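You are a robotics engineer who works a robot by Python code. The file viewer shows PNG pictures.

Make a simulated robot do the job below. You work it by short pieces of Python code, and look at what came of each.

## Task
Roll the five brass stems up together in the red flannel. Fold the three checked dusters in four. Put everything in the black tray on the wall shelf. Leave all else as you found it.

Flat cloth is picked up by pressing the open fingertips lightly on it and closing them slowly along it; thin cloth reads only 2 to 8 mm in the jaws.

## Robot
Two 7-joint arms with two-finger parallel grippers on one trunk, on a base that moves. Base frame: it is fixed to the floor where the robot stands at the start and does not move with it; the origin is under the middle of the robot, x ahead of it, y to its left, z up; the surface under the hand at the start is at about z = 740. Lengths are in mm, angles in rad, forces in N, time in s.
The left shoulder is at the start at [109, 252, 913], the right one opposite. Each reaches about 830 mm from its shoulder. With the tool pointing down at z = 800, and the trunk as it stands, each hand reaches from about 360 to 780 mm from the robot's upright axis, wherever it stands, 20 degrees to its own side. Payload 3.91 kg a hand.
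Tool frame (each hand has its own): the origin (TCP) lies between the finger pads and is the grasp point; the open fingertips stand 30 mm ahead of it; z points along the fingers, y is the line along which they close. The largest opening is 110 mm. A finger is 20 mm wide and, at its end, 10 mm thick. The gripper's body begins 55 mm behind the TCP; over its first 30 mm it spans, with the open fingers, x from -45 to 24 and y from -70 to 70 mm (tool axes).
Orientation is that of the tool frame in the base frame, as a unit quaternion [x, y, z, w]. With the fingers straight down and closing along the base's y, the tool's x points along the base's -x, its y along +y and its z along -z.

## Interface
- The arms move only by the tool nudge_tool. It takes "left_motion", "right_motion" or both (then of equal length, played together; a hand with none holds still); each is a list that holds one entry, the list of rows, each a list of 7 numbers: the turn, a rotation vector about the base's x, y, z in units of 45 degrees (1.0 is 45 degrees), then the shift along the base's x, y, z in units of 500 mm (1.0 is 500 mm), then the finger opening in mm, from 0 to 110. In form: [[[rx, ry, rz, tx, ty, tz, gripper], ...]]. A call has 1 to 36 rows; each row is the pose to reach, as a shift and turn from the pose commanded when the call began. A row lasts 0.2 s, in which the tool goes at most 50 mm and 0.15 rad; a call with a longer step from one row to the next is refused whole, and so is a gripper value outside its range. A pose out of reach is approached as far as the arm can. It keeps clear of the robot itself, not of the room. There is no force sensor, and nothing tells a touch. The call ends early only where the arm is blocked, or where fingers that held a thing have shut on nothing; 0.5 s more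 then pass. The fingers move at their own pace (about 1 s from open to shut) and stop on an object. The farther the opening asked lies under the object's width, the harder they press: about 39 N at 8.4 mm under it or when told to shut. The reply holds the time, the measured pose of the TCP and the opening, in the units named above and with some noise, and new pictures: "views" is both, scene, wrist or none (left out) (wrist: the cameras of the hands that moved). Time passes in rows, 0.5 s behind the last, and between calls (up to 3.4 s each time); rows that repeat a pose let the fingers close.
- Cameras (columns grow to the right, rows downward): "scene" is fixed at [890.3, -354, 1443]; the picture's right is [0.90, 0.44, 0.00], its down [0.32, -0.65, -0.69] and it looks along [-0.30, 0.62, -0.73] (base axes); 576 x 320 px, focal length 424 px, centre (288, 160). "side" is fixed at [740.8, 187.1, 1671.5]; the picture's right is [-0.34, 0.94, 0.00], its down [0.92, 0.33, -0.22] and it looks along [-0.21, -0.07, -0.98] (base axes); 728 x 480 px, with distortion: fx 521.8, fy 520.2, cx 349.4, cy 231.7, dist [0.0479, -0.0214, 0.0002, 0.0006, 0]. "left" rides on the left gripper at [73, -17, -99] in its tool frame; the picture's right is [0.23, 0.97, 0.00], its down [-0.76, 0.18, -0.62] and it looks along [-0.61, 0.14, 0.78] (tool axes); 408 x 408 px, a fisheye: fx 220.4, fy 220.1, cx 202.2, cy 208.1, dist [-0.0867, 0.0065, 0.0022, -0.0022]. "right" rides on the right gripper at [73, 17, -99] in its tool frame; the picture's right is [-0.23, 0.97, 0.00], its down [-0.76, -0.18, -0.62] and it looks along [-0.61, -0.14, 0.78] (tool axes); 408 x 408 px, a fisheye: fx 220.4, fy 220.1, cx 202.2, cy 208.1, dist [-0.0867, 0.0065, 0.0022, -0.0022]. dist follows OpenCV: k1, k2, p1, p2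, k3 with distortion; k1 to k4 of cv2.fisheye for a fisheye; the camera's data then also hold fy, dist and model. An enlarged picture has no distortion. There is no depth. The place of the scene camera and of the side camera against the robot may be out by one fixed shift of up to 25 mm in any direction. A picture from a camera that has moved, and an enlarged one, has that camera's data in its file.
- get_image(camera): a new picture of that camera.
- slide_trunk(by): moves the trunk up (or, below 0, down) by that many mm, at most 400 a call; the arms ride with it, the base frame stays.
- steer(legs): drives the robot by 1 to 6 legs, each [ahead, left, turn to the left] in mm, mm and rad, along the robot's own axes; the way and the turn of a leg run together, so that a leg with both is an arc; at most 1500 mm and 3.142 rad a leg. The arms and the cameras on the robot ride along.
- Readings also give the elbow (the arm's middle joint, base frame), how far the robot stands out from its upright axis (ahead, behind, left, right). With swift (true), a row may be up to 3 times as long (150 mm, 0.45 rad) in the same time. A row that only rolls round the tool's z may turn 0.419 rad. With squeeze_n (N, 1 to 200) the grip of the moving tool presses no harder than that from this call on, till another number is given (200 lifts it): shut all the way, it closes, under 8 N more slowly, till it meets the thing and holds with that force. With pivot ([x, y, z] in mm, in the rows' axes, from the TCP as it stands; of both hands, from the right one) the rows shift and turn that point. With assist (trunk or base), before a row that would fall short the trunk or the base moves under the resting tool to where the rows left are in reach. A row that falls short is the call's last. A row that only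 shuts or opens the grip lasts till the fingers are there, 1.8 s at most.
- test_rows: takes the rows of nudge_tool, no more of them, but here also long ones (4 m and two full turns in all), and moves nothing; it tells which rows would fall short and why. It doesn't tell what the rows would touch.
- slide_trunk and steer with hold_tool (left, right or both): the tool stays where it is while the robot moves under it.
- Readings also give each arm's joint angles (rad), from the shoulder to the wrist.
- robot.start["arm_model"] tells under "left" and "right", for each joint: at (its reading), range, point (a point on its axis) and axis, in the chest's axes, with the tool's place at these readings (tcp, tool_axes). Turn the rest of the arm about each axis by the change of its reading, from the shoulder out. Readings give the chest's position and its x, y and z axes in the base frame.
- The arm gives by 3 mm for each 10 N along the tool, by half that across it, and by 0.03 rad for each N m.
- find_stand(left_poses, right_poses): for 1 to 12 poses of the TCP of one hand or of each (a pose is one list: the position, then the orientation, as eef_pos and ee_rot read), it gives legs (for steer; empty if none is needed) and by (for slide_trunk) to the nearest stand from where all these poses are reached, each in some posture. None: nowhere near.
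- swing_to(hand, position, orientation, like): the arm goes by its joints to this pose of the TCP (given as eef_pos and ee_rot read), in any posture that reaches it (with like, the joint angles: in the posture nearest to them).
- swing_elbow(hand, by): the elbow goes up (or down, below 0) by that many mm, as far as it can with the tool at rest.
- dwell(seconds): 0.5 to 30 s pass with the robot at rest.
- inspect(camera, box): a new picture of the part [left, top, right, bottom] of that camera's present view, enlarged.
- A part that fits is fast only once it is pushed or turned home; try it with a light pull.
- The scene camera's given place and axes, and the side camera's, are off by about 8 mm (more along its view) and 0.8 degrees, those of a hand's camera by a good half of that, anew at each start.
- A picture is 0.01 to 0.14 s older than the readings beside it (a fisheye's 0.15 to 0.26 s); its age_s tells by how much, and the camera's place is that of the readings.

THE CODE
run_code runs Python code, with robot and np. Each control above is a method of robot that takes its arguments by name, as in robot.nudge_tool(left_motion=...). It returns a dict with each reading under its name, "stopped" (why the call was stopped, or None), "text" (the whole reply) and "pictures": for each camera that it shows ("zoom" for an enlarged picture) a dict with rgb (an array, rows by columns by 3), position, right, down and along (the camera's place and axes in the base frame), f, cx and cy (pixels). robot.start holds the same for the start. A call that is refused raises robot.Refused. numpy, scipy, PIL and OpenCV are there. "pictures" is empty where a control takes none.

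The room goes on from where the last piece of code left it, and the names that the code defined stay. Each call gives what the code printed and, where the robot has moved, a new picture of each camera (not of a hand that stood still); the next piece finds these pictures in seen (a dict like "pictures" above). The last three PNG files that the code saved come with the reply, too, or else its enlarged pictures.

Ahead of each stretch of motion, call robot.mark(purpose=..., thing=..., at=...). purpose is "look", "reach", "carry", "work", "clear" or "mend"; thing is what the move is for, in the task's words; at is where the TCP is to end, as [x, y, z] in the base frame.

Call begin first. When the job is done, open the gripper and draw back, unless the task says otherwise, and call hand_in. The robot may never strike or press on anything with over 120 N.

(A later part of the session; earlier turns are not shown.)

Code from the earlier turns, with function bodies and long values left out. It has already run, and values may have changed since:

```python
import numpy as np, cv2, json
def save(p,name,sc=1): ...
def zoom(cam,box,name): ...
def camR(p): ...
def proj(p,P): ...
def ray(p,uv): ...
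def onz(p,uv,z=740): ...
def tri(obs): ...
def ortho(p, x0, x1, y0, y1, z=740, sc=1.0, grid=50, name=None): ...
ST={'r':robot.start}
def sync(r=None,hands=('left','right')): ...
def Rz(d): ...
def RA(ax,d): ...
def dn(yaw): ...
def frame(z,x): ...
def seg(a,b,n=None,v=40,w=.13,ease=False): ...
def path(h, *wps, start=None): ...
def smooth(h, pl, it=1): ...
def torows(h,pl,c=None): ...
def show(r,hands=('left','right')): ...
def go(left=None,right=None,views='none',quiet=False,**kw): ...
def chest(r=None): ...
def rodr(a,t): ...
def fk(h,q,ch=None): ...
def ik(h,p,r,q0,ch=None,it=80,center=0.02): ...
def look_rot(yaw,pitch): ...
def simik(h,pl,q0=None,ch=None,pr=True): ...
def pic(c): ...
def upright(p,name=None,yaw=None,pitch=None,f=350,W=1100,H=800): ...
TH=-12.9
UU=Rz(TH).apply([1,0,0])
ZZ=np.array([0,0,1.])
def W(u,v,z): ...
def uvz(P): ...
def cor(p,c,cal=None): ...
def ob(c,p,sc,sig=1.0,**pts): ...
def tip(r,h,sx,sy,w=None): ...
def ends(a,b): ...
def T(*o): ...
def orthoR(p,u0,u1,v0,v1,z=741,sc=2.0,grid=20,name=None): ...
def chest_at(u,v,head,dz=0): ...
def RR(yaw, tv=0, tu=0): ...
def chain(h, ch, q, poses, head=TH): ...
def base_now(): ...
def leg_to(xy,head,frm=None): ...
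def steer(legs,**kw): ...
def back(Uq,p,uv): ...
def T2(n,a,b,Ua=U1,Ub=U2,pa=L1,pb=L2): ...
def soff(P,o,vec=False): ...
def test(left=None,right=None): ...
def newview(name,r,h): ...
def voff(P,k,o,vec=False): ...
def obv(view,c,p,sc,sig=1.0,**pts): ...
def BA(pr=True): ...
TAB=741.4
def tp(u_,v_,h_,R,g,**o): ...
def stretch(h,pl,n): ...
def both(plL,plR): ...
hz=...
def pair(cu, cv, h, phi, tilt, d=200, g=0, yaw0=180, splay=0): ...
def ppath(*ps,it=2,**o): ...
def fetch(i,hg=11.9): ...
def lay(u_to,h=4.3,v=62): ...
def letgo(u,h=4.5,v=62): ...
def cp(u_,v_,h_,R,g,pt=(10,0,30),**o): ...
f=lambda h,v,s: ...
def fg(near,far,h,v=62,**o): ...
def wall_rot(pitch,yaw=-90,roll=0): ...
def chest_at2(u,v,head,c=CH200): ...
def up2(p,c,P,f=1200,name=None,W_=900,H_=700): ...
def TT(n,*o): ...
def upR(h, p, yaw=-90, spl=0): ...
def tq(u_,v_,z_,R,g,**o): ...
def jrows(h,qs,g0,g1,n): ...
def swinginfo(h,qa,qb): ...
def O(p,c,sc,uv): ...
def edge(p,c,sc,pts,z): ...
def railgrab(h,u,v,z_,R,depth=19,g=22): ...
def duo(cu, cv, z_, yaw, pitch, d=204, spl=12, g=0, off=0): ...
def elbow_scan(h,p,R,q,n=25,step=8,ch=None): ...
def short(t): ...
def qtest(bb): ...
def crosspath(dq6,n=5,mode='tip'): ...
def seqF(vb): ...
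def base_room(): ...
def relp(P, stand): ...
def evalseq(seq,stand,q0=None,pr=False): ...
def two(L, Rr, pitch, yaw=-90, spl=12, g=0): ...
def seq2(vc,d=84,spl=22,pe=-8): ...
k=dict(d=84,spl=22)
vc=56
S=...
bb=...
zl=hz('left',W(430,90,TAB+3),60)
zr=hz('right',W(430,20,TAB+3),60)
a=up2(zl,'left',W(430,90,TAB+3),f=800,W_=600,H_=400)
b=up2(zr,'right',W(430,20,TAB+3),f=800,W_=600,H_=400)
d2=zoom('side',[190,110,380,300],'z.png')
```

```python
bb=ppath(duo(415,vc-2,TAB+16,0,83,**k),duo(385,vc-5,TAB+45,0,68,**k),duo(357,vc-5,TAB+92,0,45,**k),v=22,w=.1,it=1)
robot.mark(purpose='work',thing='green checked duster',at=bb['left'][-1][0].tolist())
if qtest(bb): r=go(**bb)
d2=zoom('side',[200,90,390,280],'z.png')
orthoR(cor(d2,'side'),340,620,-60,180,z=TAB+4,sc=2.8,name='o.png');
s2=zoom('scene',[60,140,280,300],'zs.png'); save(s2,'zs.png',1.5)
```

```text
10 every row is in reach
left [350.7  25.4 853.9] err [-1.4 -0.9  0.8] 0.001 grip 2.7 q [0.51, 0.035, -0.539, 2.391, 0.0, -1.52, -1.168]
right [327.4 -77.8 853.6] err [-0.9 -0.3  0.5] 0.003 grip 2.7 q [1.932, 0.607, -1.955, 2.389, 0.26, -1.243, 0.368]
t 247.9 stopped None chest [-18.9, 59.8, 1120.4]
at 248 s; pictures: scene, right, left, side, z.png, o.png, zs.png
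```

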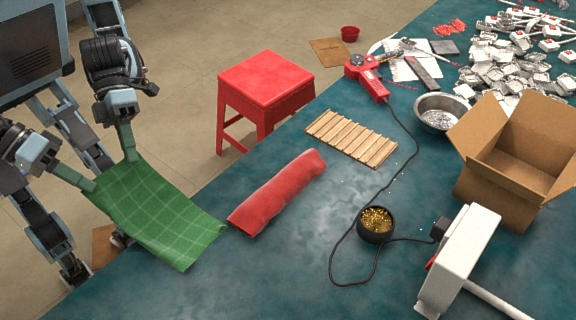

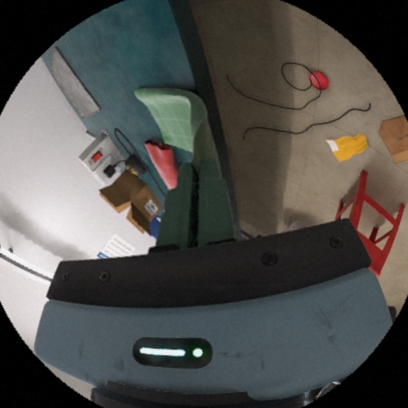

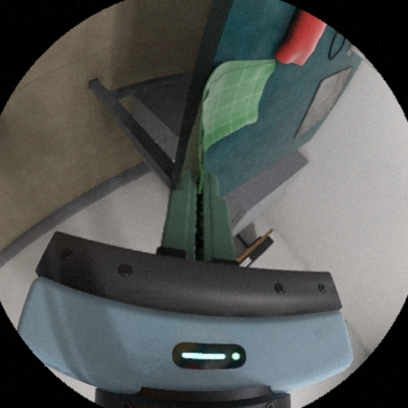

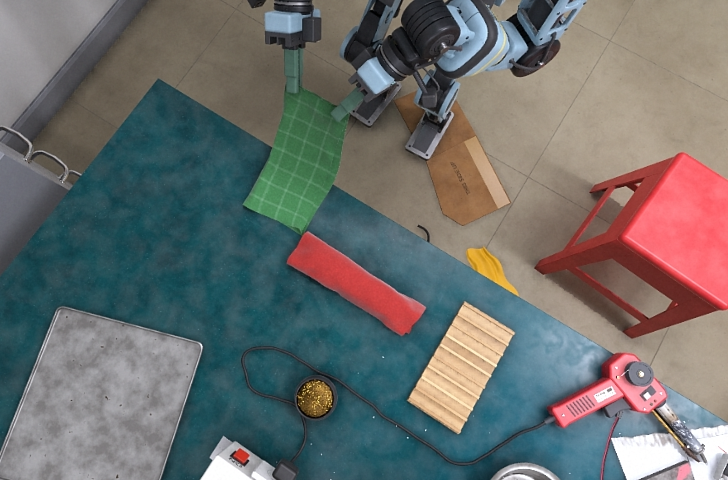

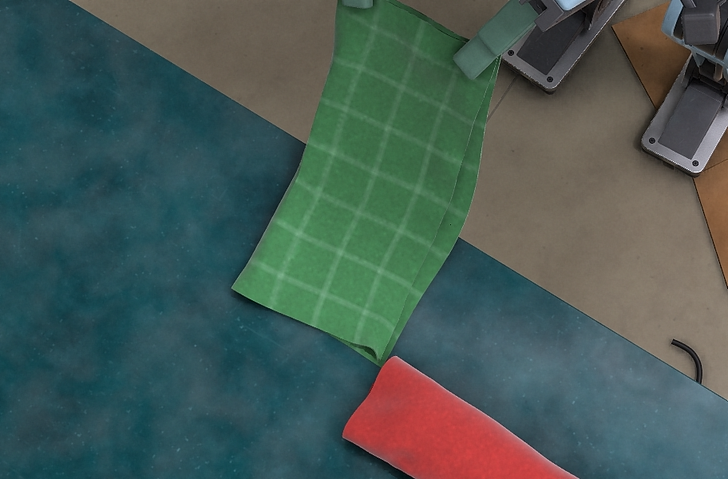

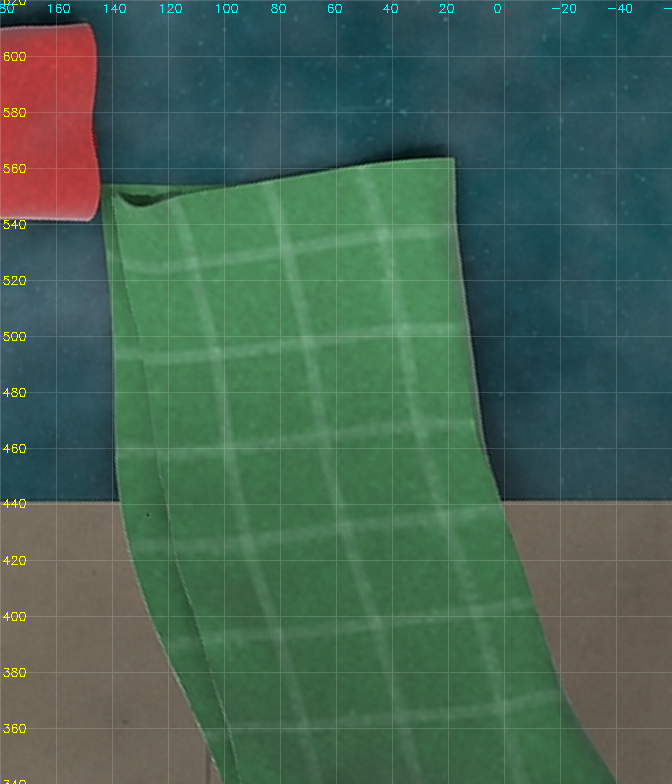

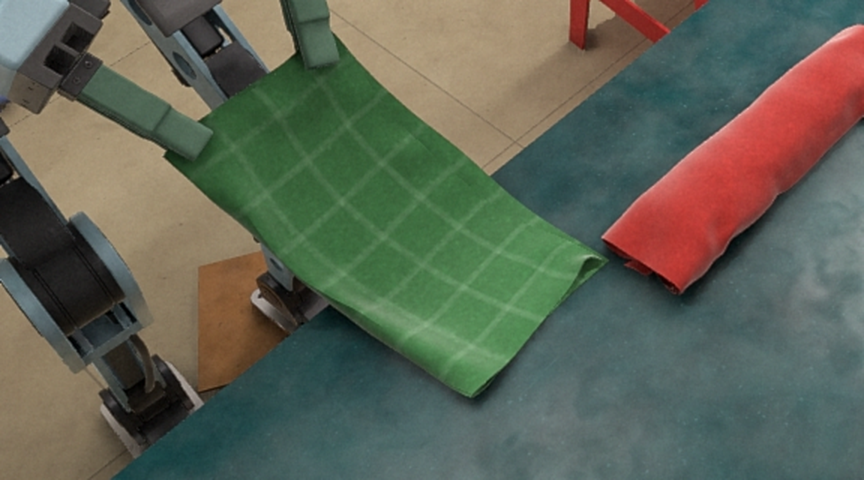

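```python
bb=ppath(duo(350,vc-3,TAB+111,0,39,**k),duo(385,vc+6,TAB+116,2,24,**k),duo(445,vc+15,TAB+90,5,8,**k),duo(500,vc+22,TAB+42,7,-5,**k),v=22,w=.1,it=1)
if qtest(bb):
    r=go(**bb)
    d2=zoom('side',[220,110,390,280],'z.png')
    zl=hz('left',W(520,110,TAB+5),90); zr=hz('right',W(520,40,TAB+5),90)
    a=orthoR(cor(zl,'left'),390,600,-20,180,z=TAB+4,sc=3); b=orthoR(cor(zr,'right'),390,600,-20,180,z=TAB+4,sc=3)
    save(np.hstack([a,b]),'o.png')
    s2=zoom('scene',[110,160,270,290],'zs.png'); save(s2,'zs.png',1.5)
```

```text
13 every row is in reach
left [511.6  15.9 811.4] err [-1.1 -1.2  0.3] 0.005 grip 2.7 q [1.26, 0.089, -0.443, 1.342, 0.773, -1.829, -0.843]
right [500.6 -89.  811.7] err [-1.1 -0.2  0.6] 0.003 grip 2.7 q [1.943, 0.223, -1.745, 1.059, 1.929, -1.159, -0.96]
t 251.2 stopped None chest [-18.9, 59.7, 1120.0]
at 251 s; pictures: scene, right, left, side, z.png, o.png, zs.png
```

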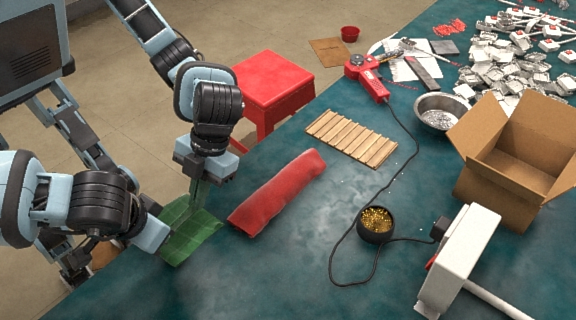

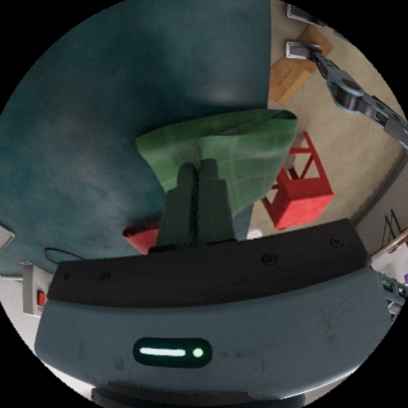

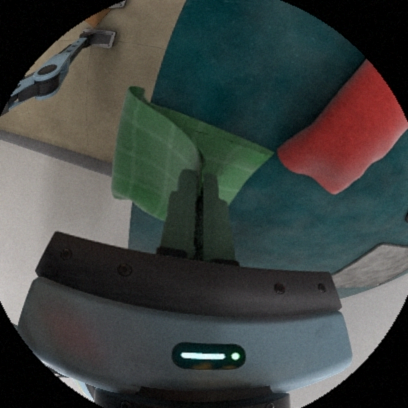

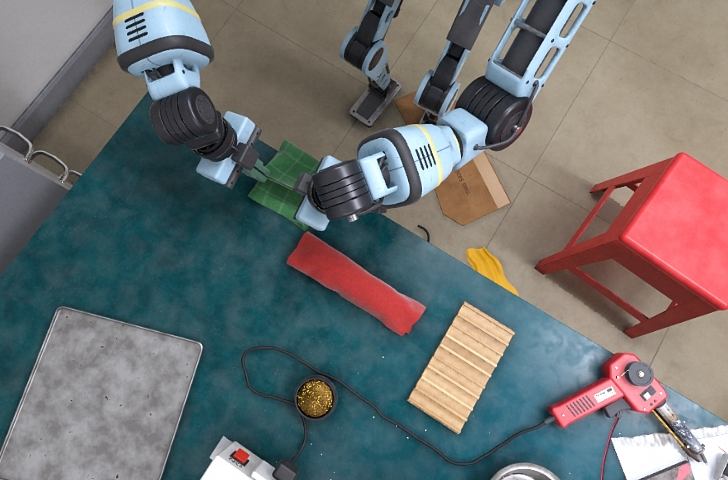

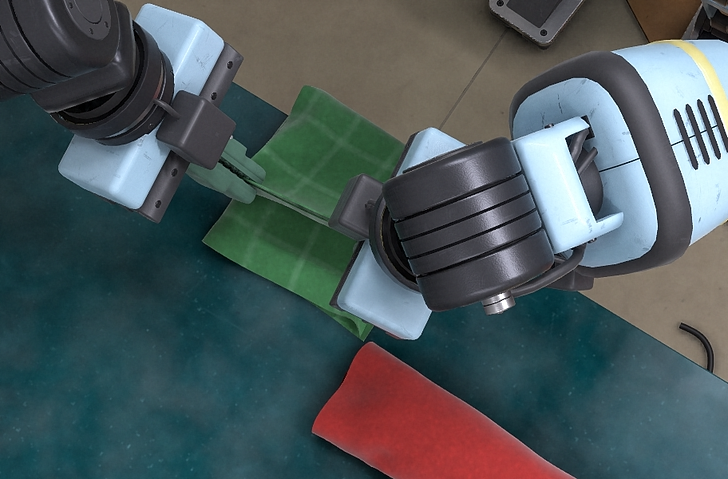

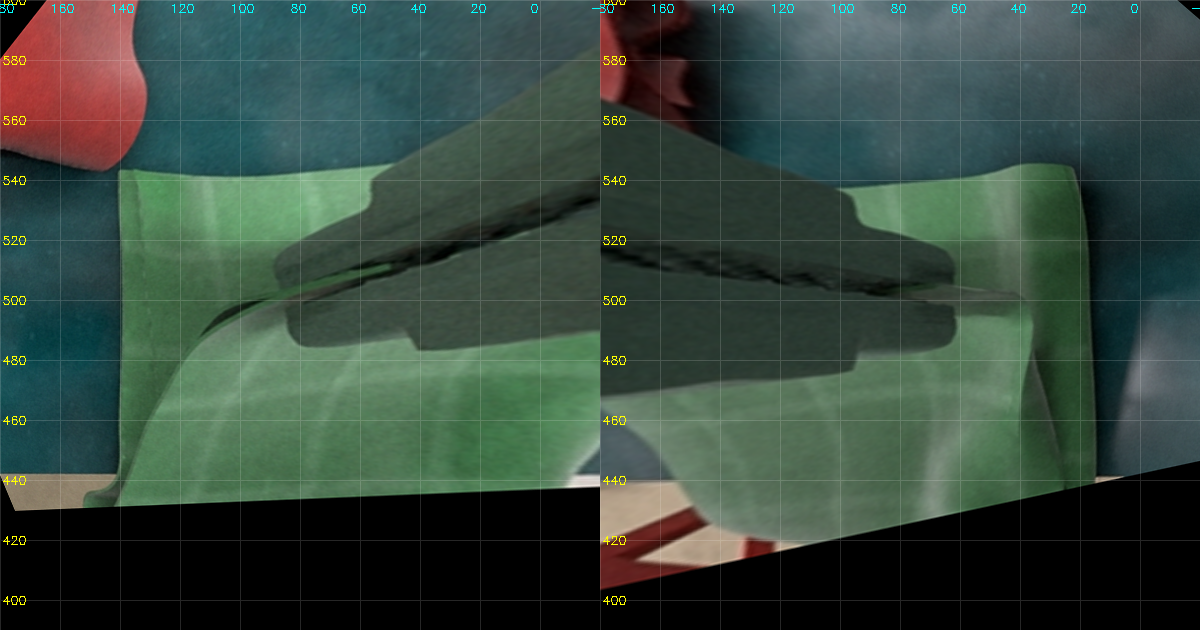

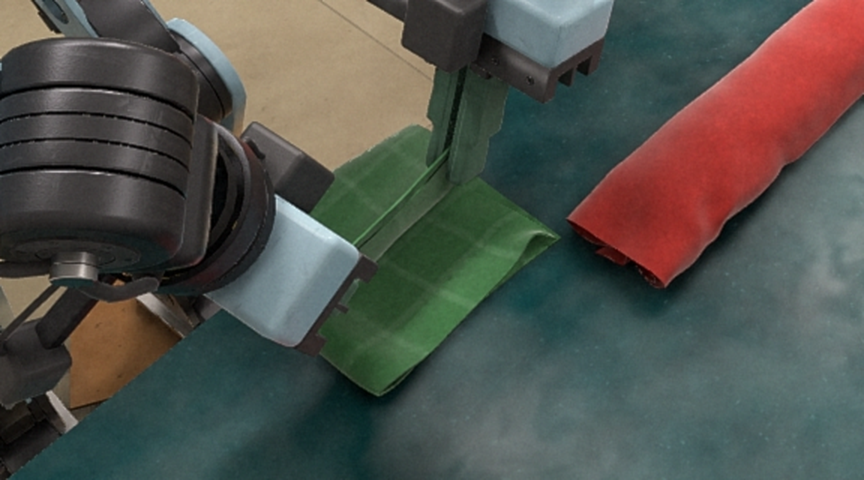

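```python
b1=ppath((duo(517,79.5,TAB+27,6,-7,**k),dict(n=1)),(duo(525,80,TAB+18,6,-9,**k),dict(n=2)),(duo(526,80,TAB+18,6,-9,g=26,**k),dict(n=2)),(duo(527,80,TAB+19,6,-9,g=26,**k),dict(n=1)),it=0)
b2=None
if qtest(b1):
    r=go(**b1)
    b2=ppath((duo(541,81,TAB+24,6,-7,g=26,**k),dict(n=2)),(duo(545,80,TAB+60,4,2,g=26,d=110,spl=20),dict(n=2)),(duo(520,70,TAB+130,0,20,g=26,d=190,spl=14),dict(n=3)),it=1)
    robot.mark(purpose='clear',thing='green checked duster',at=b2['left'][-1][0].tolist())
    if qtest(b2): r=go(**b2)
    d2=zoom('side',[220,110,390,280],'z.png')
    zl=hz('left',W(480,80,TAB+5),80); zr=hz('right',W(480,80,TAB+5),80)
    a=orthoR(cor(zl,'left'),390,600,-20,180,z=TAB+8,sc=3); b=orthoR(cor(zr,'right'),390,600,-20,180,z=TAB+8,sc=3)
    save(np.hstack([a,b]),'o.png')
    s2=zoom('scene',[120,180,260,290],'zs.png'); save(s2,'zs.png',1.5)
```

```text
6 every row is in reach
left [541.9  12.  788.7] err [-0.4 -0.7  0.8] 0.005 grip 25.5 q [1.367, 0.049, -0.443, 1.038, 0.796, -1.758, -0.97]
right [529.  -93.4 788.2] err [-0.5 -0.4  0.3] 0.001 grip 25.5 q [1.871, 0.045, -1.7, 0.648, 1.983, -1.29, -1.15]
t 253.2 stopped None chest [-18.7, 59.7, 1120.0]
7 every row is in reach
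left [534.9  53.6 898.8] err [-0.7 -0.4  0. ] 0.002 grip 25.5 q [1.297, 0.239, -0.511, 1.698, 0.649, -1.817, -0.927]
right [ 489.3 -145.9  898.9] err [-0.7 -0.6  0.1] 0.003 grip 25.5 q [2.248, 0.485, -1.923, 1.648, 1.466, -0.925, -0.398]
t 255.1 stopped None chest [-18.8, 59.7, 1120.3]
at 255 s; pictures: scene, right, left, side, z.png, o.png, zs.png
```

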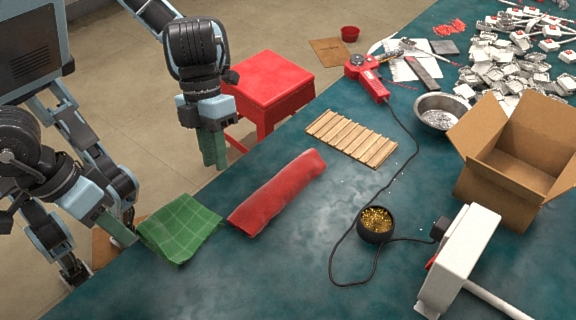

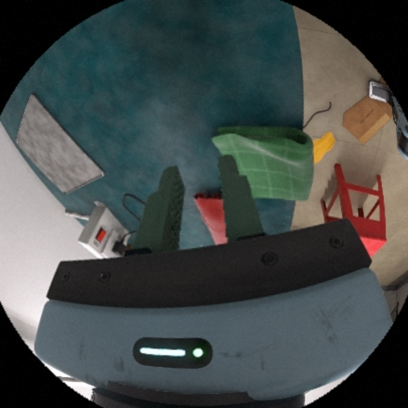

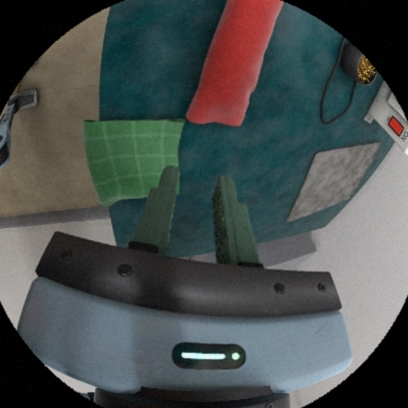

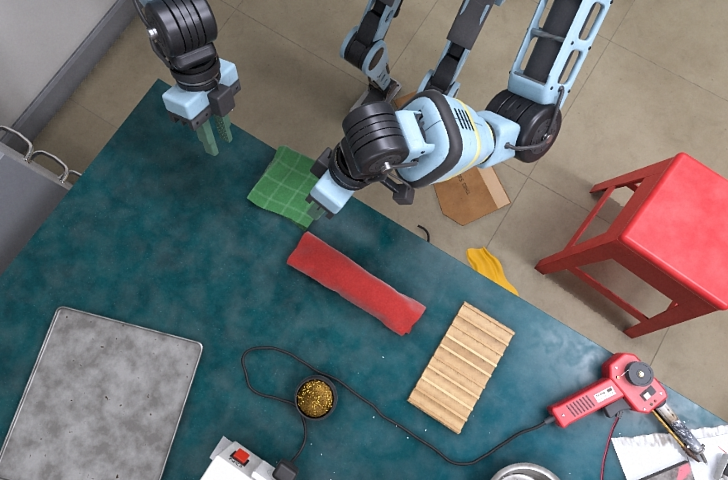

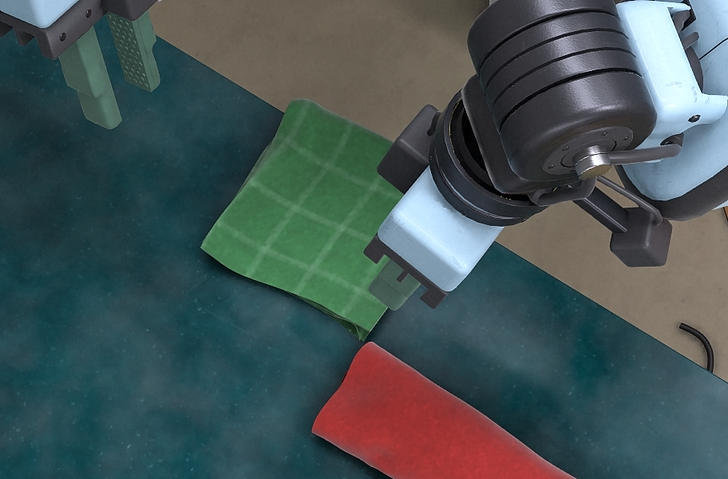

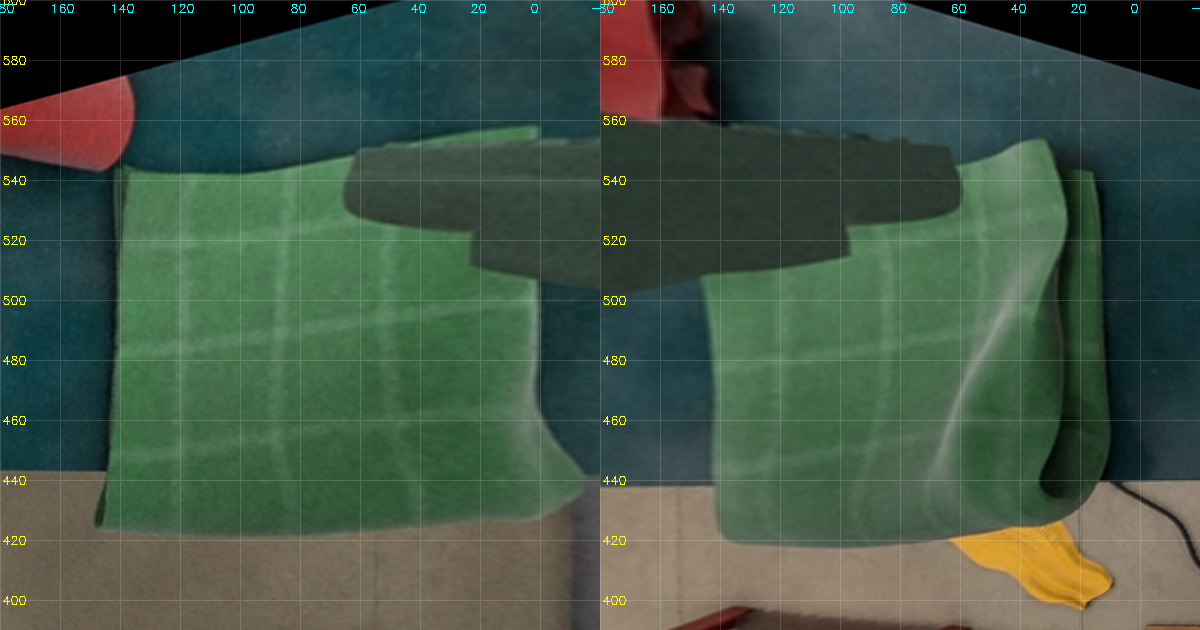

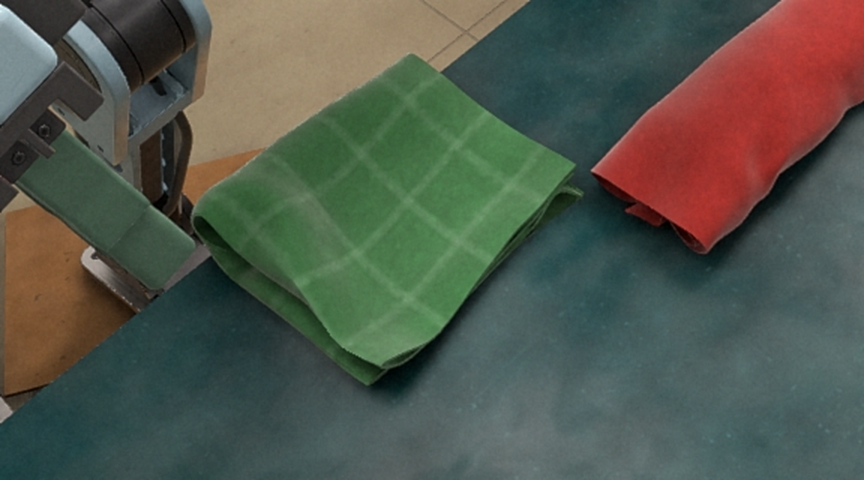

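```python
def duo2(cu,cv,z_,yaw,pitch,d=204,spl=12,ph=0,g=0):
    # like duo; both tools also lean by ph toward the left hand's side
    f_=Rz(yaw).apply(UU); l=np.cross(ZZ,f_); c=W(cu,cv,z_); out={}
    for h,s in (('left',1),('right',-1)):
        R=upR(h,pitch,yaw,spl-s*ph); out[h]=(c+s*l*d/2-R.apply([0,0,30]),R,g)
    return out
def railseq(cu,ph,pp=138):
    return [duo2(cu,-760,1120,-90,85,ph=ph),duo2(cu,-842,1212,-90,pp,ph=ph),duo2(cu,-875,1268,-90,pp,ph=ph),duo2(cu,-840,1240,-90,pp,ph=ph),duo2(cu,-785,1215,-90,122,ph=ph),duo2(cu,-735,1210,-90,100,ph=ph),duo2(cu,-705,1210,-90,80,ph=ph)]
for cu,stands in ((473,[(200,-249,-75),(230,-280,-70),(250,-300,-75),(250,-330,-60),(200,-300,-60)]),(779,[(380,-450,-55),(400,-470,-60),(350,-450,-45),(420,-480,-45),(350,-520,-35)])):
  for ph in (0,15):
    for stand in stands:
        r_=evalseq(railseq(cu,ph),stand)
        print(cu,ph,stand,'L',r_['left'][:,0].round().astype(int).tolist(),r_['left'][1:,1].min().round(2),r_['left'][:,2].min().round(2),'R',r_['right'][:,0].round().astype(int).tolist(),r_['right'][1:,1].min().round(2),r_['right'][:,2].min().round(2))
```

```text
473 0 (200, -249, -75) L [0, 0, 0, 0, 0, 0, 0] 0.2 0.06 R [0, 0, 0, 0, 0, 0, 41] 0.0 1.02
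473 0 (230, -280, -70) L [0, 0, 0, 0, 0, 0, 0] 0.13 0.11 R [0, 57, 0, 0, 0, 0, 54] 0.0 1.04
473 0 (250, -300, -75) L [0, 0, 0, 0, 0, 46, 44] 0.0 0.01 R [0, 61, 0, 0, 0, 0, 65] 0.0 1.03
473 0 (250, -330, -60) L [0, 0, 0, 0, 0, 0, 0] 0.1 0.08 R [43, 96, 0, 0, 0, 0, 80] 0.0 1.05
473 0 (200, -300, -60) L [0, 0, 0, 0, 0, 0, 0] 0.27 0.01 R [0, 63, 0, 0, 0, 0, 60] 0.0 1.04
473 15 (200, -249, -75) L [0, 0, 0, 0, 0, 0, 0] 0.1 0.01 R [0, 0, 0, 0, 0, 0, 0] 0.02 0.97
473 15 (230, -280, -70) L [0, 0, 0, 0, 0, 0, 0] 0.05 0.04 R [0, 0, 0, 0, 0, 0, 47] 0.0 0.99
473 15 (250, -300, -75) L [40, 0, 0, 0, 0, 47, 48] 0.0 0.18 R [0, 0, 0, 0, 0, 0, 51] 0.0 0.98
473 15 (250, -330, -60) L [0, 0, 0, 0, 0, 0, 0] 0.02 0.03 R [59, 73, 0, 0, 50, 59, 85] 0.0 1.03
473 15 (200, -300, -60) L [0, 0, 0, 0, 0, 0, 0] 0.17 0.04 R [0, 0, 0, 0, 0, 0, 53] 0.0 1.02
779 0 (380, -450, -55) L [0, 0, 0, 0, 0, 0, 0] 0.04 0.61 R [37, 113, 86, 111, 117, 107, 72] 0.0 1.08
779 0 (400, -470, -60) L [0, 0, 0, 0, 0, 0, 0] 0.15 0.54 R [46, 133, 94, 124, 132, 120, 96] 0.0 1.07
779 0 (350, -450, -45) L [0, 31, 33, 29, 0, 0, 0] 0.0 0.75 R [38, 106, 84, 106, 114, 88, 76] 0.0 1.09
779 0 (420, -480, -45) L [0, 0, 0, 0, 0, 0, 0] 0.07 0.52 R [48, 184, 148, 189, 206, 186, 152] 0.0 1.1
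779 0 (350, -520, -35) L [0, 30, 33, 0, 0, 0, 0] 0.0 0.78 R [41, 171, 165, 175, 184, 178, 143] 0.0 1.12
779 15 (380, -450, -55) L [0, 0, 0, 0, 0, 0, 0] 0.12 0.01 R [0, 81, 0, 0, 0, 37, 124] 0.0 1.07
779 15 (400, -470, -60) L [49, 0, 0, 0, 0, 47, 48] 0.0 0.0 R [42, 87, 0, 0, 0, 53, 147] 0.0 1.04
779 15 (350, -450, -45) L [0, 0, 0, 0, 0, 0, 0] 0.35 0.02 R [0, 83, 0, 0, 0, 33, 107] 0.0 1.05
779 15 (420, -480, -45) L [0, 0, 0, 0, 0, 0, 0] 0.09 0.02 R [36, 137, 0, 0, 0, 48, 136] 0.0 1.07
779 15 (350, -520, -35) L [0, 0, 0, 0, 0, 0, 0] 0.37 0.16 R [34, 154, 0, 0, 0, 48, 144] 0.0 1.09
at 255 s; pictures: none, as the robot has not moved
```

```python
for stand in [(200,-249,-75),(205,-235,-75),(200,-225,-78),(190,-240,-70)]:
  for ph in (0,8,15):
    S=railseq(473,ph)
    bb=ppath(*[relp(P,stand) for P in S],v=45,w=.14)
    print(stand,ph,end=' '); qtest(bb)
```

```text
(200, -249, -75) 0 27 every row is in reach
(200, -249, -75) 8 27 every row is in reach
(200, -249, -75) 15 27 every row is in reach
(205, -235, -75) 0 27 every row is in reach
(205, -235, -75) 8 27 every row is in reach
(205, -235, -75) 15 27 every row is in reach
(200, -225, -78) 0 27 every row is in reach
(200, -225, -78) 8 27 every row is in reach
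(200, -225, -78) 15 27 every row is in reach
(190, -240, -70) 0 27 every row is in reach
(190, -240, -70) 8 27 every row is in reach
(190, -240, -70) 15 27 every row is in reach
at 255 s; pictures: scene, side
```

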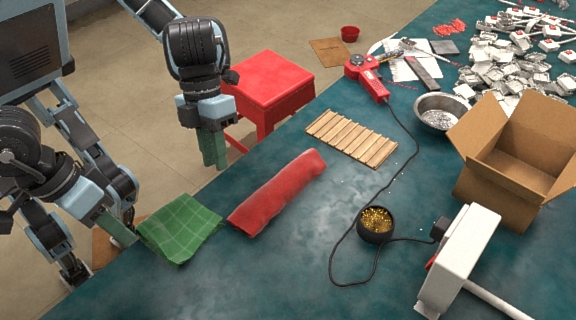

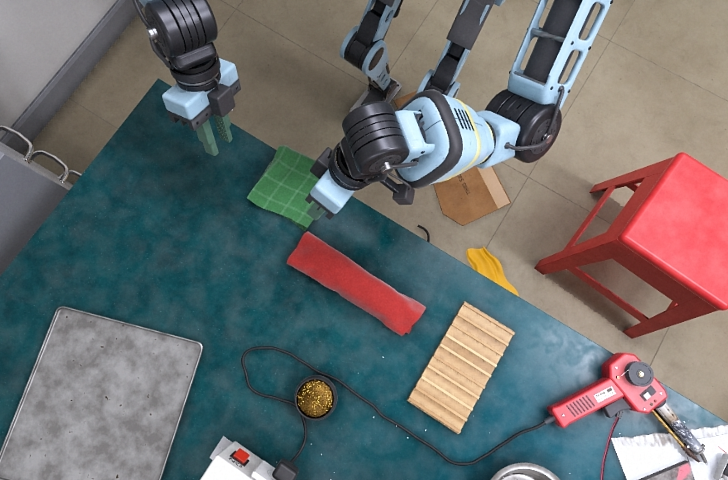

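```python
stand=(195,-240,-75); ph=6
bb=ppath(relp(duo2(473,-765,1110,-90,80,ph=ph,g=24),stand),relp(duo2(473,-795,1170,-90,118,ph=ph,g=22),stand),v=42,w=.13,it=2)
robot.mark(purpose='reach',thing='orange checked duster',at=W(473,-850,1240).tolist())
if qtest(bb):
    r=go(**bb); print(uvz(r['left_elbow']),uvz(r['right_elbow']))
    lg=leg_to(W(stand[0],stand[1],0),TH+stand[2]); print(lg)
    def arcshow(lg,keys=('left_eef_pos','right_eef_pos','left_elbow','right_elbow')):
        u0,v0,h0=base_room()
        for t in np.linspace(0,1,6):
            th=lg[2]*t; Vm=np.array([[np.sin(th),-(1-np.cos(th))],[1-np.cos(th),np.sin(th)]])/th if abs(th)>1e-6 else np.eye(2)
            d=Vm@np.array(lg[:2])*t; b=np.r_[u0,v0]+Rz(h0).as_matrix()[:2,:2]@d
            pts=[uvz(ST['r'][k_])[:2]-[u0,v0] for k_ in keys]
            print(b.round(),round(h0+np.degrees(th)),[(b+Rz(np.degrees(th)).as_matrix()[:2,:2]@p).round().tolist() for p in pts])
    arcshow(lg)
```

```text
15 every row is in reach
left [ 574.   155.4 1156.1] err [-1.1  0.2  0.1] 0.005 grip 22.5 q [1.007, 0.396, -0.154, 2.044, 0.433, -0.365, -1.454]
right [ 473.1  -36.  1157.1] err [-0.6 -0.   0.5] 0.003 grip 22.5 q [2.58, 0.045, -2.176, 1.958, -0.044, -1.831, 0.473]
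t 258.7 stopped None chest [-19.0, 59.9, 1120.5]
[163.52813533 428.21531845 854.1       ] [ 283.5107711  -190.61713635 1257.        ]
[428.6823319787208, -62.771781852009646, -1.3031444125030156]
[-85.  50.] 0 [[525.0, 280.0], [469.0, 71.0], [164.0, 428.0], [284.0, -191.0]]
[-2. 26.] -15 [[646.0, 91.0], [539.0, -97.0], [336.0, 327.0], [292.0, -301.0]]
[ 72. -19.] -30 [[715.0, -123.0], [563.0, -277.0], [476.0, 186.0], [272.0, -411.0]]
[132. -81.] -45 [[726.0, -348.0], [540.0, -457.0], [575.0, 12.0], [224.0, -511.0]]
[ 174. -156.] -60 [[680.0, -567.0], [471.0, -625.0], [626.0, -180.0], [152.0, -596.0]]
[ 195. -240.] -75 [[578.0, -768.0], [361.0, -769.0], [625.0, -380.0], [60.0, -659.0]]
at 259 s; pictures: scene, right, left, side
```

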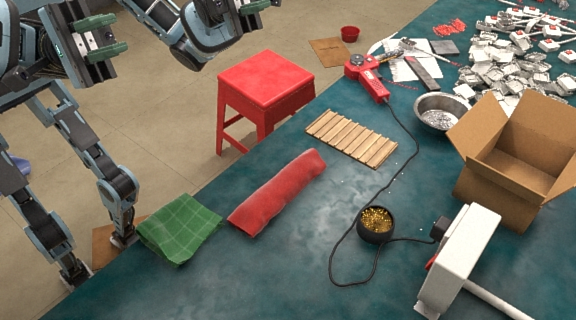

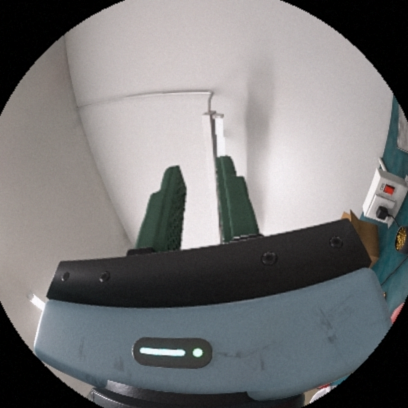

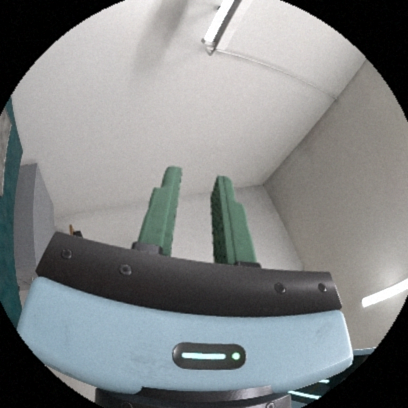

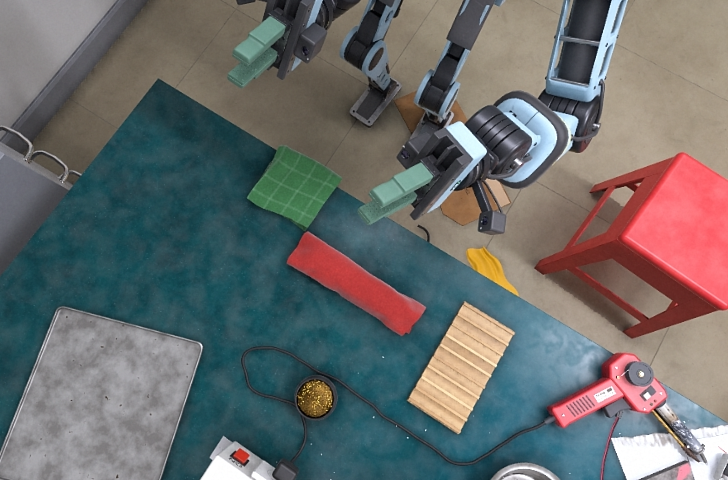

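```python
r=robot.swing_elbow(hand='left',by=200); ST['r']=r; print(r['stopped'],uvz(r['left_elbow']).round(),r['left_joint angles'])
if r['left_elbow'][2]>950:
    arcshow(lg)
    r=steer([lg])
    pl_=pic('left'); pr_=pic('right')
    a=up2(pl_,'left',W(560,-865,1270),f=420,W_=600,H_=500); b=up2(pr_,'right',W(385,-865,1270),f=420,W_=600,H_=500)
    save(np.hstack([a['rgb'],b['rgb']]),'h.png')
```

```text
None [ 171.  578. 1047.] [1.688, 1.045, -1.232, 2.044, -0.862, -0.681, 0.469]
[-85.  50.] 0 [[525.0, 280.0], [469.0, 70.0], [171.0, 578.0], [284.0, -192.0]]
[-2. 26.] -15 [[647.0, 91.0], [539.0, -97.0], [382.0, 470.0], [292.0, -302.0]]
[ 72. -19.] -30 [[716.0, -123.0], [563.0, -277.0], [557.0, 312.0], [271.0, -412.0]]
[132. -81.] -45 [[727.0, -348.0], [540.0, -457.0], [686.0, 113.0], [223.0, -512.0]]
[ 174. -156.] -60 [[680.0, -568.0], [471.0, -625.0], [759.0, -112.0], [151.0, -597.0]]
[ 195. -240.] -75 [[578.0, -768.0], [361.0, -769.0], [772.0, -348.0], [60.0, -660.0]]
base [ 199.5 -232.5    0. ] room head -73.8 stopped None [650.0, 300.0, 600.0, 320.0]
left [ 592.5 -751.6 1156.4] 22.5
right [ 376.6 -757.5 1156.7] 22.5
at 265 s; pictures: scene, right, left, side, h.png
```

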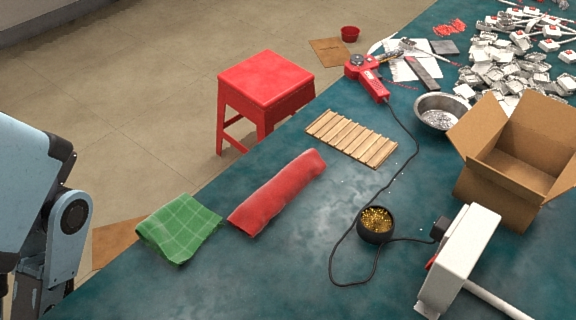

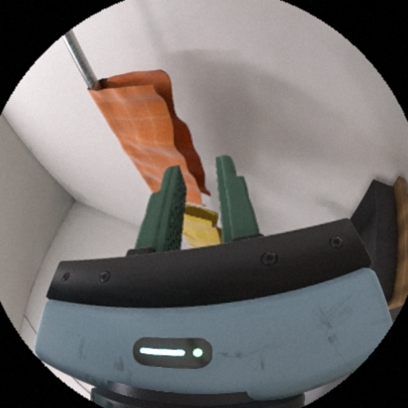

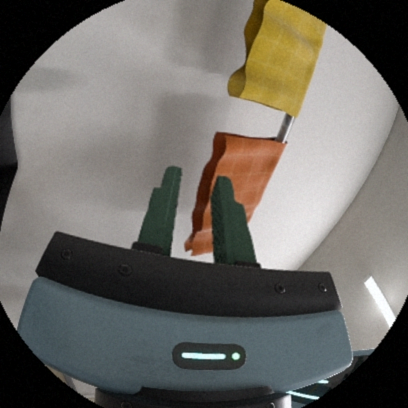

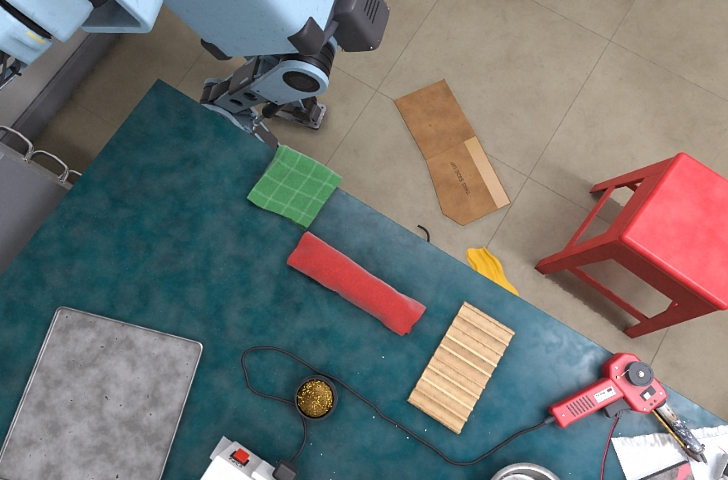

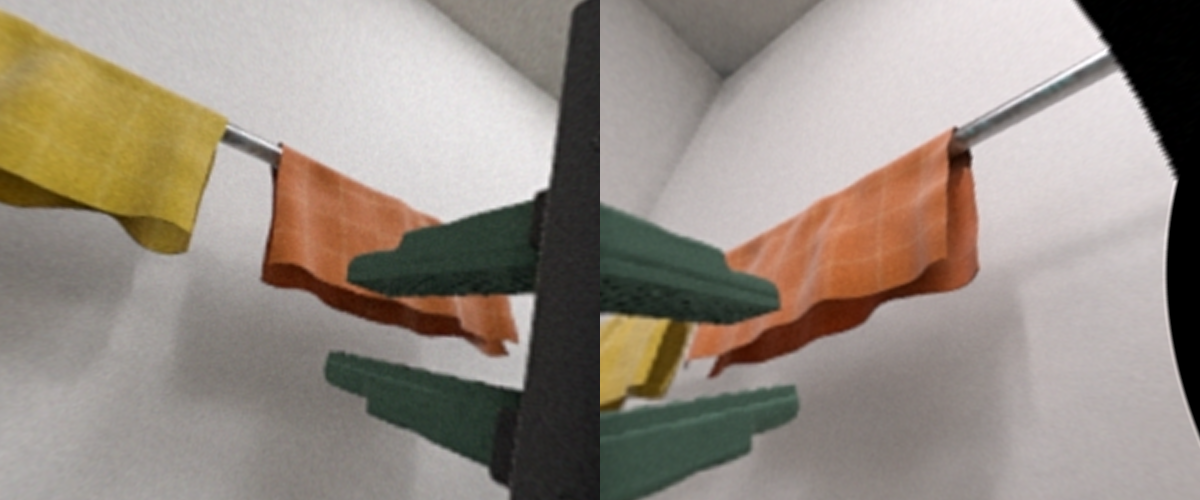

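```python
L1a=hz('left',W(600,-865,1270),45); L1b=hz('left',W(350,-865,1265),35)
R1a=hz('right',W(600,-865,1265),35); R1b=hz('right',W(350,-865,1270),50)
ua=up2(L1a,'left',W(600,-865,1270),f=1100,W_=500,H_=400); ub=up2(L1b,'left',W(350,-865,1265),f=1600,W_=500,H_=400)
uc=up2(R1a,'right',W(600,-865,1265),f=1600,W_=500,H_=400); ud=up2(R1b,'right',W(350,-865,1270),f=1100,W_=500,H_=400)
save(np.vstack([np.hstack([ua['rgb'],ub['rgb']]),np.hstack([uc['rgb'],ud['rgb']])]),'h.png')
```

```text
at 265 s; pictures: h.png
```

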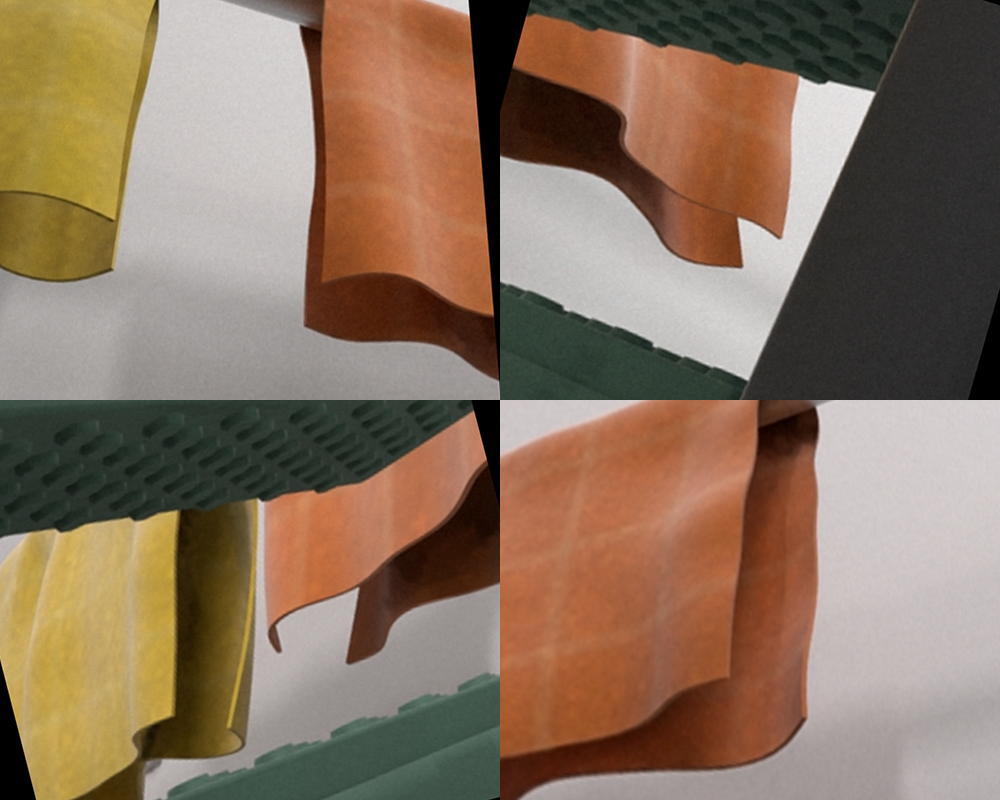

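```python
def U_(p,uv,off=(0,0)): return (p,np.array(uv,float)-off)
oFL=TT('orange front left',U_(ua,(323,282)),U_(uc,(280,652),(0,400)))
oRL=TT('orange rear left',U_(ua,(305,325)),U_(uc,(348,663),(0,400)))
oFR=TT('orange front right',U_(ub,(781,238),(500,0)),U_(ud,(729,678),(500,400)))
oRR=TT('orange rear right',U_(ub,(742,266),(500,0)),U_(ud,(806,717),(500,400)))
yFR=TT('yellow front right',U_(ua,(114,221)),U_(uc,(174,716),(0,400)))
yRR=TT('yellow rear right',U_(ua,(113,269)),U_(uc,(229,729),(0,400)))
for nm,p,pts,off in (('L front',ua,[(323,282),(350,275),(380,273),(410,279),(440,298),(470,313),(493,318)],(0,0)),('L rear',ua,[(305,325),(350,339),(400,342),(440,349),(470,365)],(0,0)),
                 ('R front',ud,[(729,678),(700,681),(675,697),(650,721),(600,738),(550,748),(505,753)],(500,400)),('R rear',ud,[(806,717),(795,743),(770,761),(720,768),(650,768),(580,772)],(500,400))):
    z0=np.mean([oFL[2],oRL[2]]) if nm[0]=='L' else np.mean([oFR[2],oRR[2]])
    print(nm,[uvz(onz(p,np.array(q,float)-off,z0))[:2].round().astype(int).tolist() for q in pts])
```

```text
orange front left [ 583.3 -863.3 1246.9] [2.2, 2.2]
orange rear left [ 580.3 -879.6 1246. ] [2.2, 2.2]
orange front right [ 352.3 -857.6 1248.7] [4.1, 4.1]
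orange rear right [ 342.8 -874.1 1247.4] [4.1, 4.1]
yellow front right [ 634.1 -858.8 1246.5] [1.8, 1.8]
yellow rear right [ 630.1 -872.4 1244. ] [2.0, 2.0]
L front [[585, -859], [580, -854], [574, -851], [567, -851], [557, -855], [548, -857], [542, -857]]
L rear [[581, -877], [569, -878], [557, -875], [546, -874], [535, -877]]
R front [[354, -863], [359, -861], [366, -864], [375, -869], [388, -869], [399, -868], [409, -865]]
R rear [[345, -881], [350, -889], [358, -893], [369, -890], [383, -884], [398, -879]]
at 265 s; pictures: none, as the robot has not moved
```

```python
RLr=upR('left',138,-90,12-ph); RRr=upR('right',138,-90,12+ph)
bb=both(path('left',tq(570,-828,1207,RLr,22,n=4)),path('right',tq(362,-838,1210,RRr,22,n=4)))
if qtest(bb):
    r=go(**bb); print(uvz(r['left_elbow']).round(),uvz(r['right_elbow']).round())
    L2a=hz('left',W(585,-862,1255),55); R2b=hz('right',W(352,-865,1258),55)
    va=up2(L2a,'left',W(585,-862,1255),f=900,W_=600,H_=500); vd=up2(R2b,'right',W(352,-865,1258),f=900,W_=600,H_=500)
    save(np.hstack([va['rgb'],vd['rgb']]),'h.png')
```

```text
4 every row is in reach
left [ 378.4 -915.6 1185.3] err [ 0.1 -0.   0.5] 0.003 grip 22.5 q [1.665, 0.749, -1.183, 1.663, -1.485, -0.787, 0.887]
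right [ 160.8 -877.  1188.8] err [-0.2 -0.   0. ] 0.004 grip 22.5 q [2.449, 0.192, -2.199, 1.747, -0.531, -1.724, 0.344]
t 266.7 stopped None chest [147.7, -324.4, 1120.2]
[ 730. -406. 1016.] [  29. -684. 1214.]
at 267 s; pictures: scene, right, left, side, h.png
```

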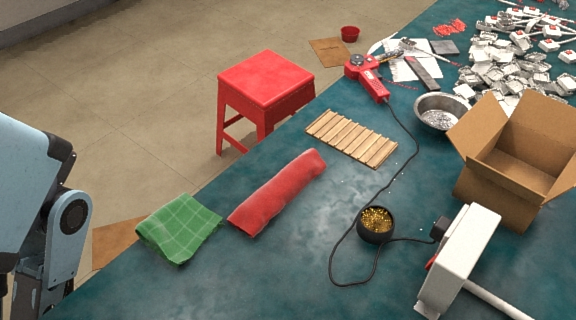

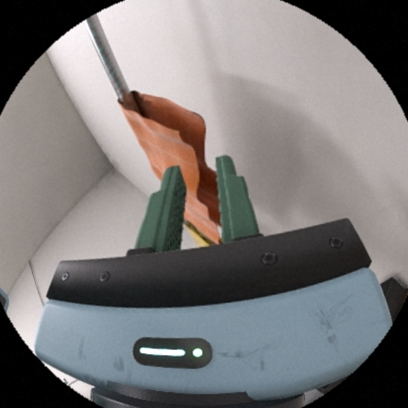

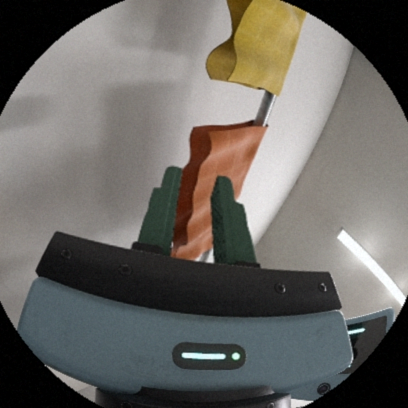

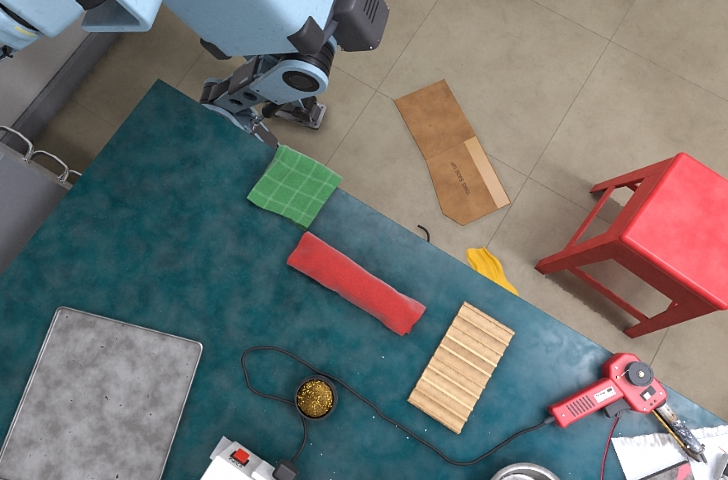

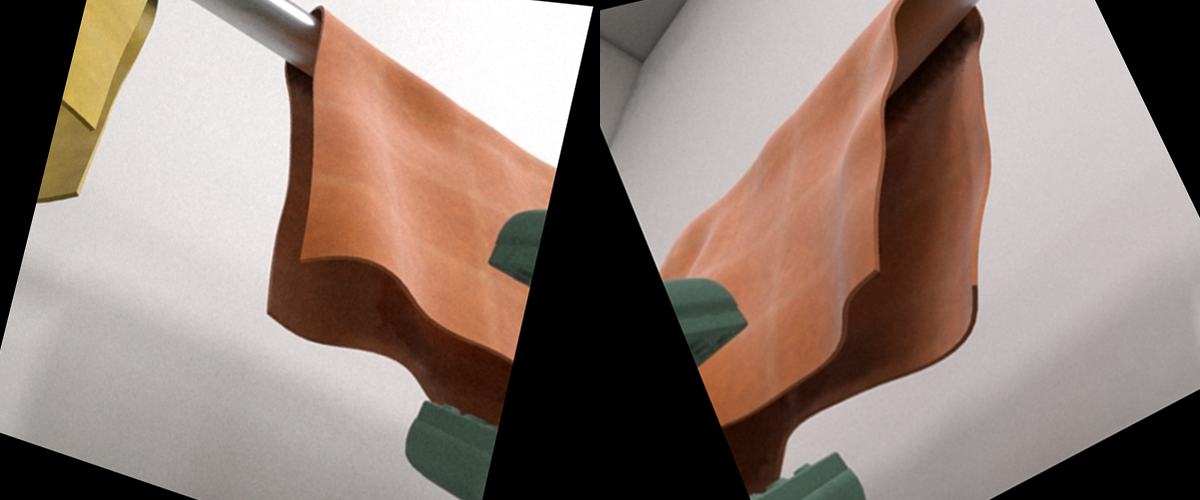

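```python
fl=TT('front left',U_(ua,(323,282)),U_(va,(301,262))); rl=TT('rear left',U_(ua,(305,325)),U_(va,(268,314)))
fr=TT('front right',U_(ud,(729,678),(500,400)),U_(vd,(878,271),(600,0))); rr=TT('rear right',U_(ud,(806,717),(500,400)),U_(vd,(974,286),(600,0)))
TT('yellow FR',U_(ua,(114,221)),U_(va,(93,129))); TT('yellow RR',U_(ua,(113,269)),U_(va,(78,195)))
for nm,p,pts,off,z0 in (('L front',va,[(301,262),(330,258),(360,259),(390,272),(420,305),(450,332),(510,362)],(0,0),fl[2]),('L rear',va,[(268,314),(300,337),(340,347),(390,358),(420,380)],(0,0),rl[2]),
                 ('R front',vd,[(878,271),(855,289),(845,315),(838,352),(800,385),(760,410),(722,426)],(600,0),fr[2]),('R rear',vd,[(974,286),(973,320),(950,355),(900,378),(840,398),(795,422)],(600,0),rr[2])):
    print(nm,[uvz(onz(p,np.array(q,float)-off,z0))[:2].round().astype(int).tolist() for q in pts])
```

```text
front left [ 586.4 -858.1 1245.8] [1.2, 1.2]
rear left [ 584.4 -872.4 1243.6] [1.2, 1.2]
front right [ 351.  -858.7 1245.4] [1.2, 1.2]
rear right [ 341.1 -873.9 1243.1] [1.1, 1.1]
yellow FR [ 636.1 -852.6 1243.6] [0.8, 0.8]
yellow RR [ 632.1 -865.4 1241.2] [0.6, 0.6]
L front [[588, -858], [584, -854], [579, -850], [571, -849], [560, -853], [550, -855], [532, -855]]
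L rear [[586, -872], [576, -874], [567, -871], [556, -868], [546, -869]]
R front [[350, -858], [356, -857], [363, -860], [373, -865], [387, -865], [399, -863], [410, -860]]
R rear [[340, -873], [347, -879], [358, -882], [370, -879], [383, -873], [396, -870]]
at 267 s; pictures: none, as the robot has not moved
```

```python
def railgrab2(h,u,v,z_,R,g=22):
    du=R.apply([0,0,1])@UU
    return path(h,tq(u-du*25,v+3,z_-9,R,g,n=2),tq(u,v-7,z_+19,R,g,n=3),(None,None,g,dict(n=1)),(None,None,0,dict(n=1)))
bb=dict(left=railgrab2('left',568,-849.5,1246,RLr),right=railgrab2('right',370,-861.5,1245.5,RRr))
robot.mark(purpose='reach',thing='orange checked duster',at=bb['left'][-1][0].tolist())
if qtest(bb):
    r=go(**bb)
    L3=hz('left',W(578,-858,1265),50); R3=hz('right',W(360,-868,1265),50)
    wa=up2(L3,'left',W(578,-858,1265),f=900,W_=600,H_=500); wd=up2(R3,'right',W(360,-868,1265),f=900,W_=600,H_=500)
    save(np.hstack([wa['rgb'],wd['rgb']]),'h.png')
```

```text
7 every row is in reach
left [ 369.6 -942.1 1243.1] err [-0.4  0.8  0.3] 0.003 grip 2.4 q [1.777, 0.672, -1.14, 1.562, -1.414, -0.672, 0.859]
right [ 161.3 -908.7 1243.3] err [-0.7 -0.2  0. ] 0.004 grip 1.8 q [2.475, 0.23, -2.091, 1.637, -0.515, -1.534, 0.325]
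t 269.1 stopped None chest [147.8, -324.4, 1119.2]
at 270 s; pictures: scene, right, left, side, h.png
```

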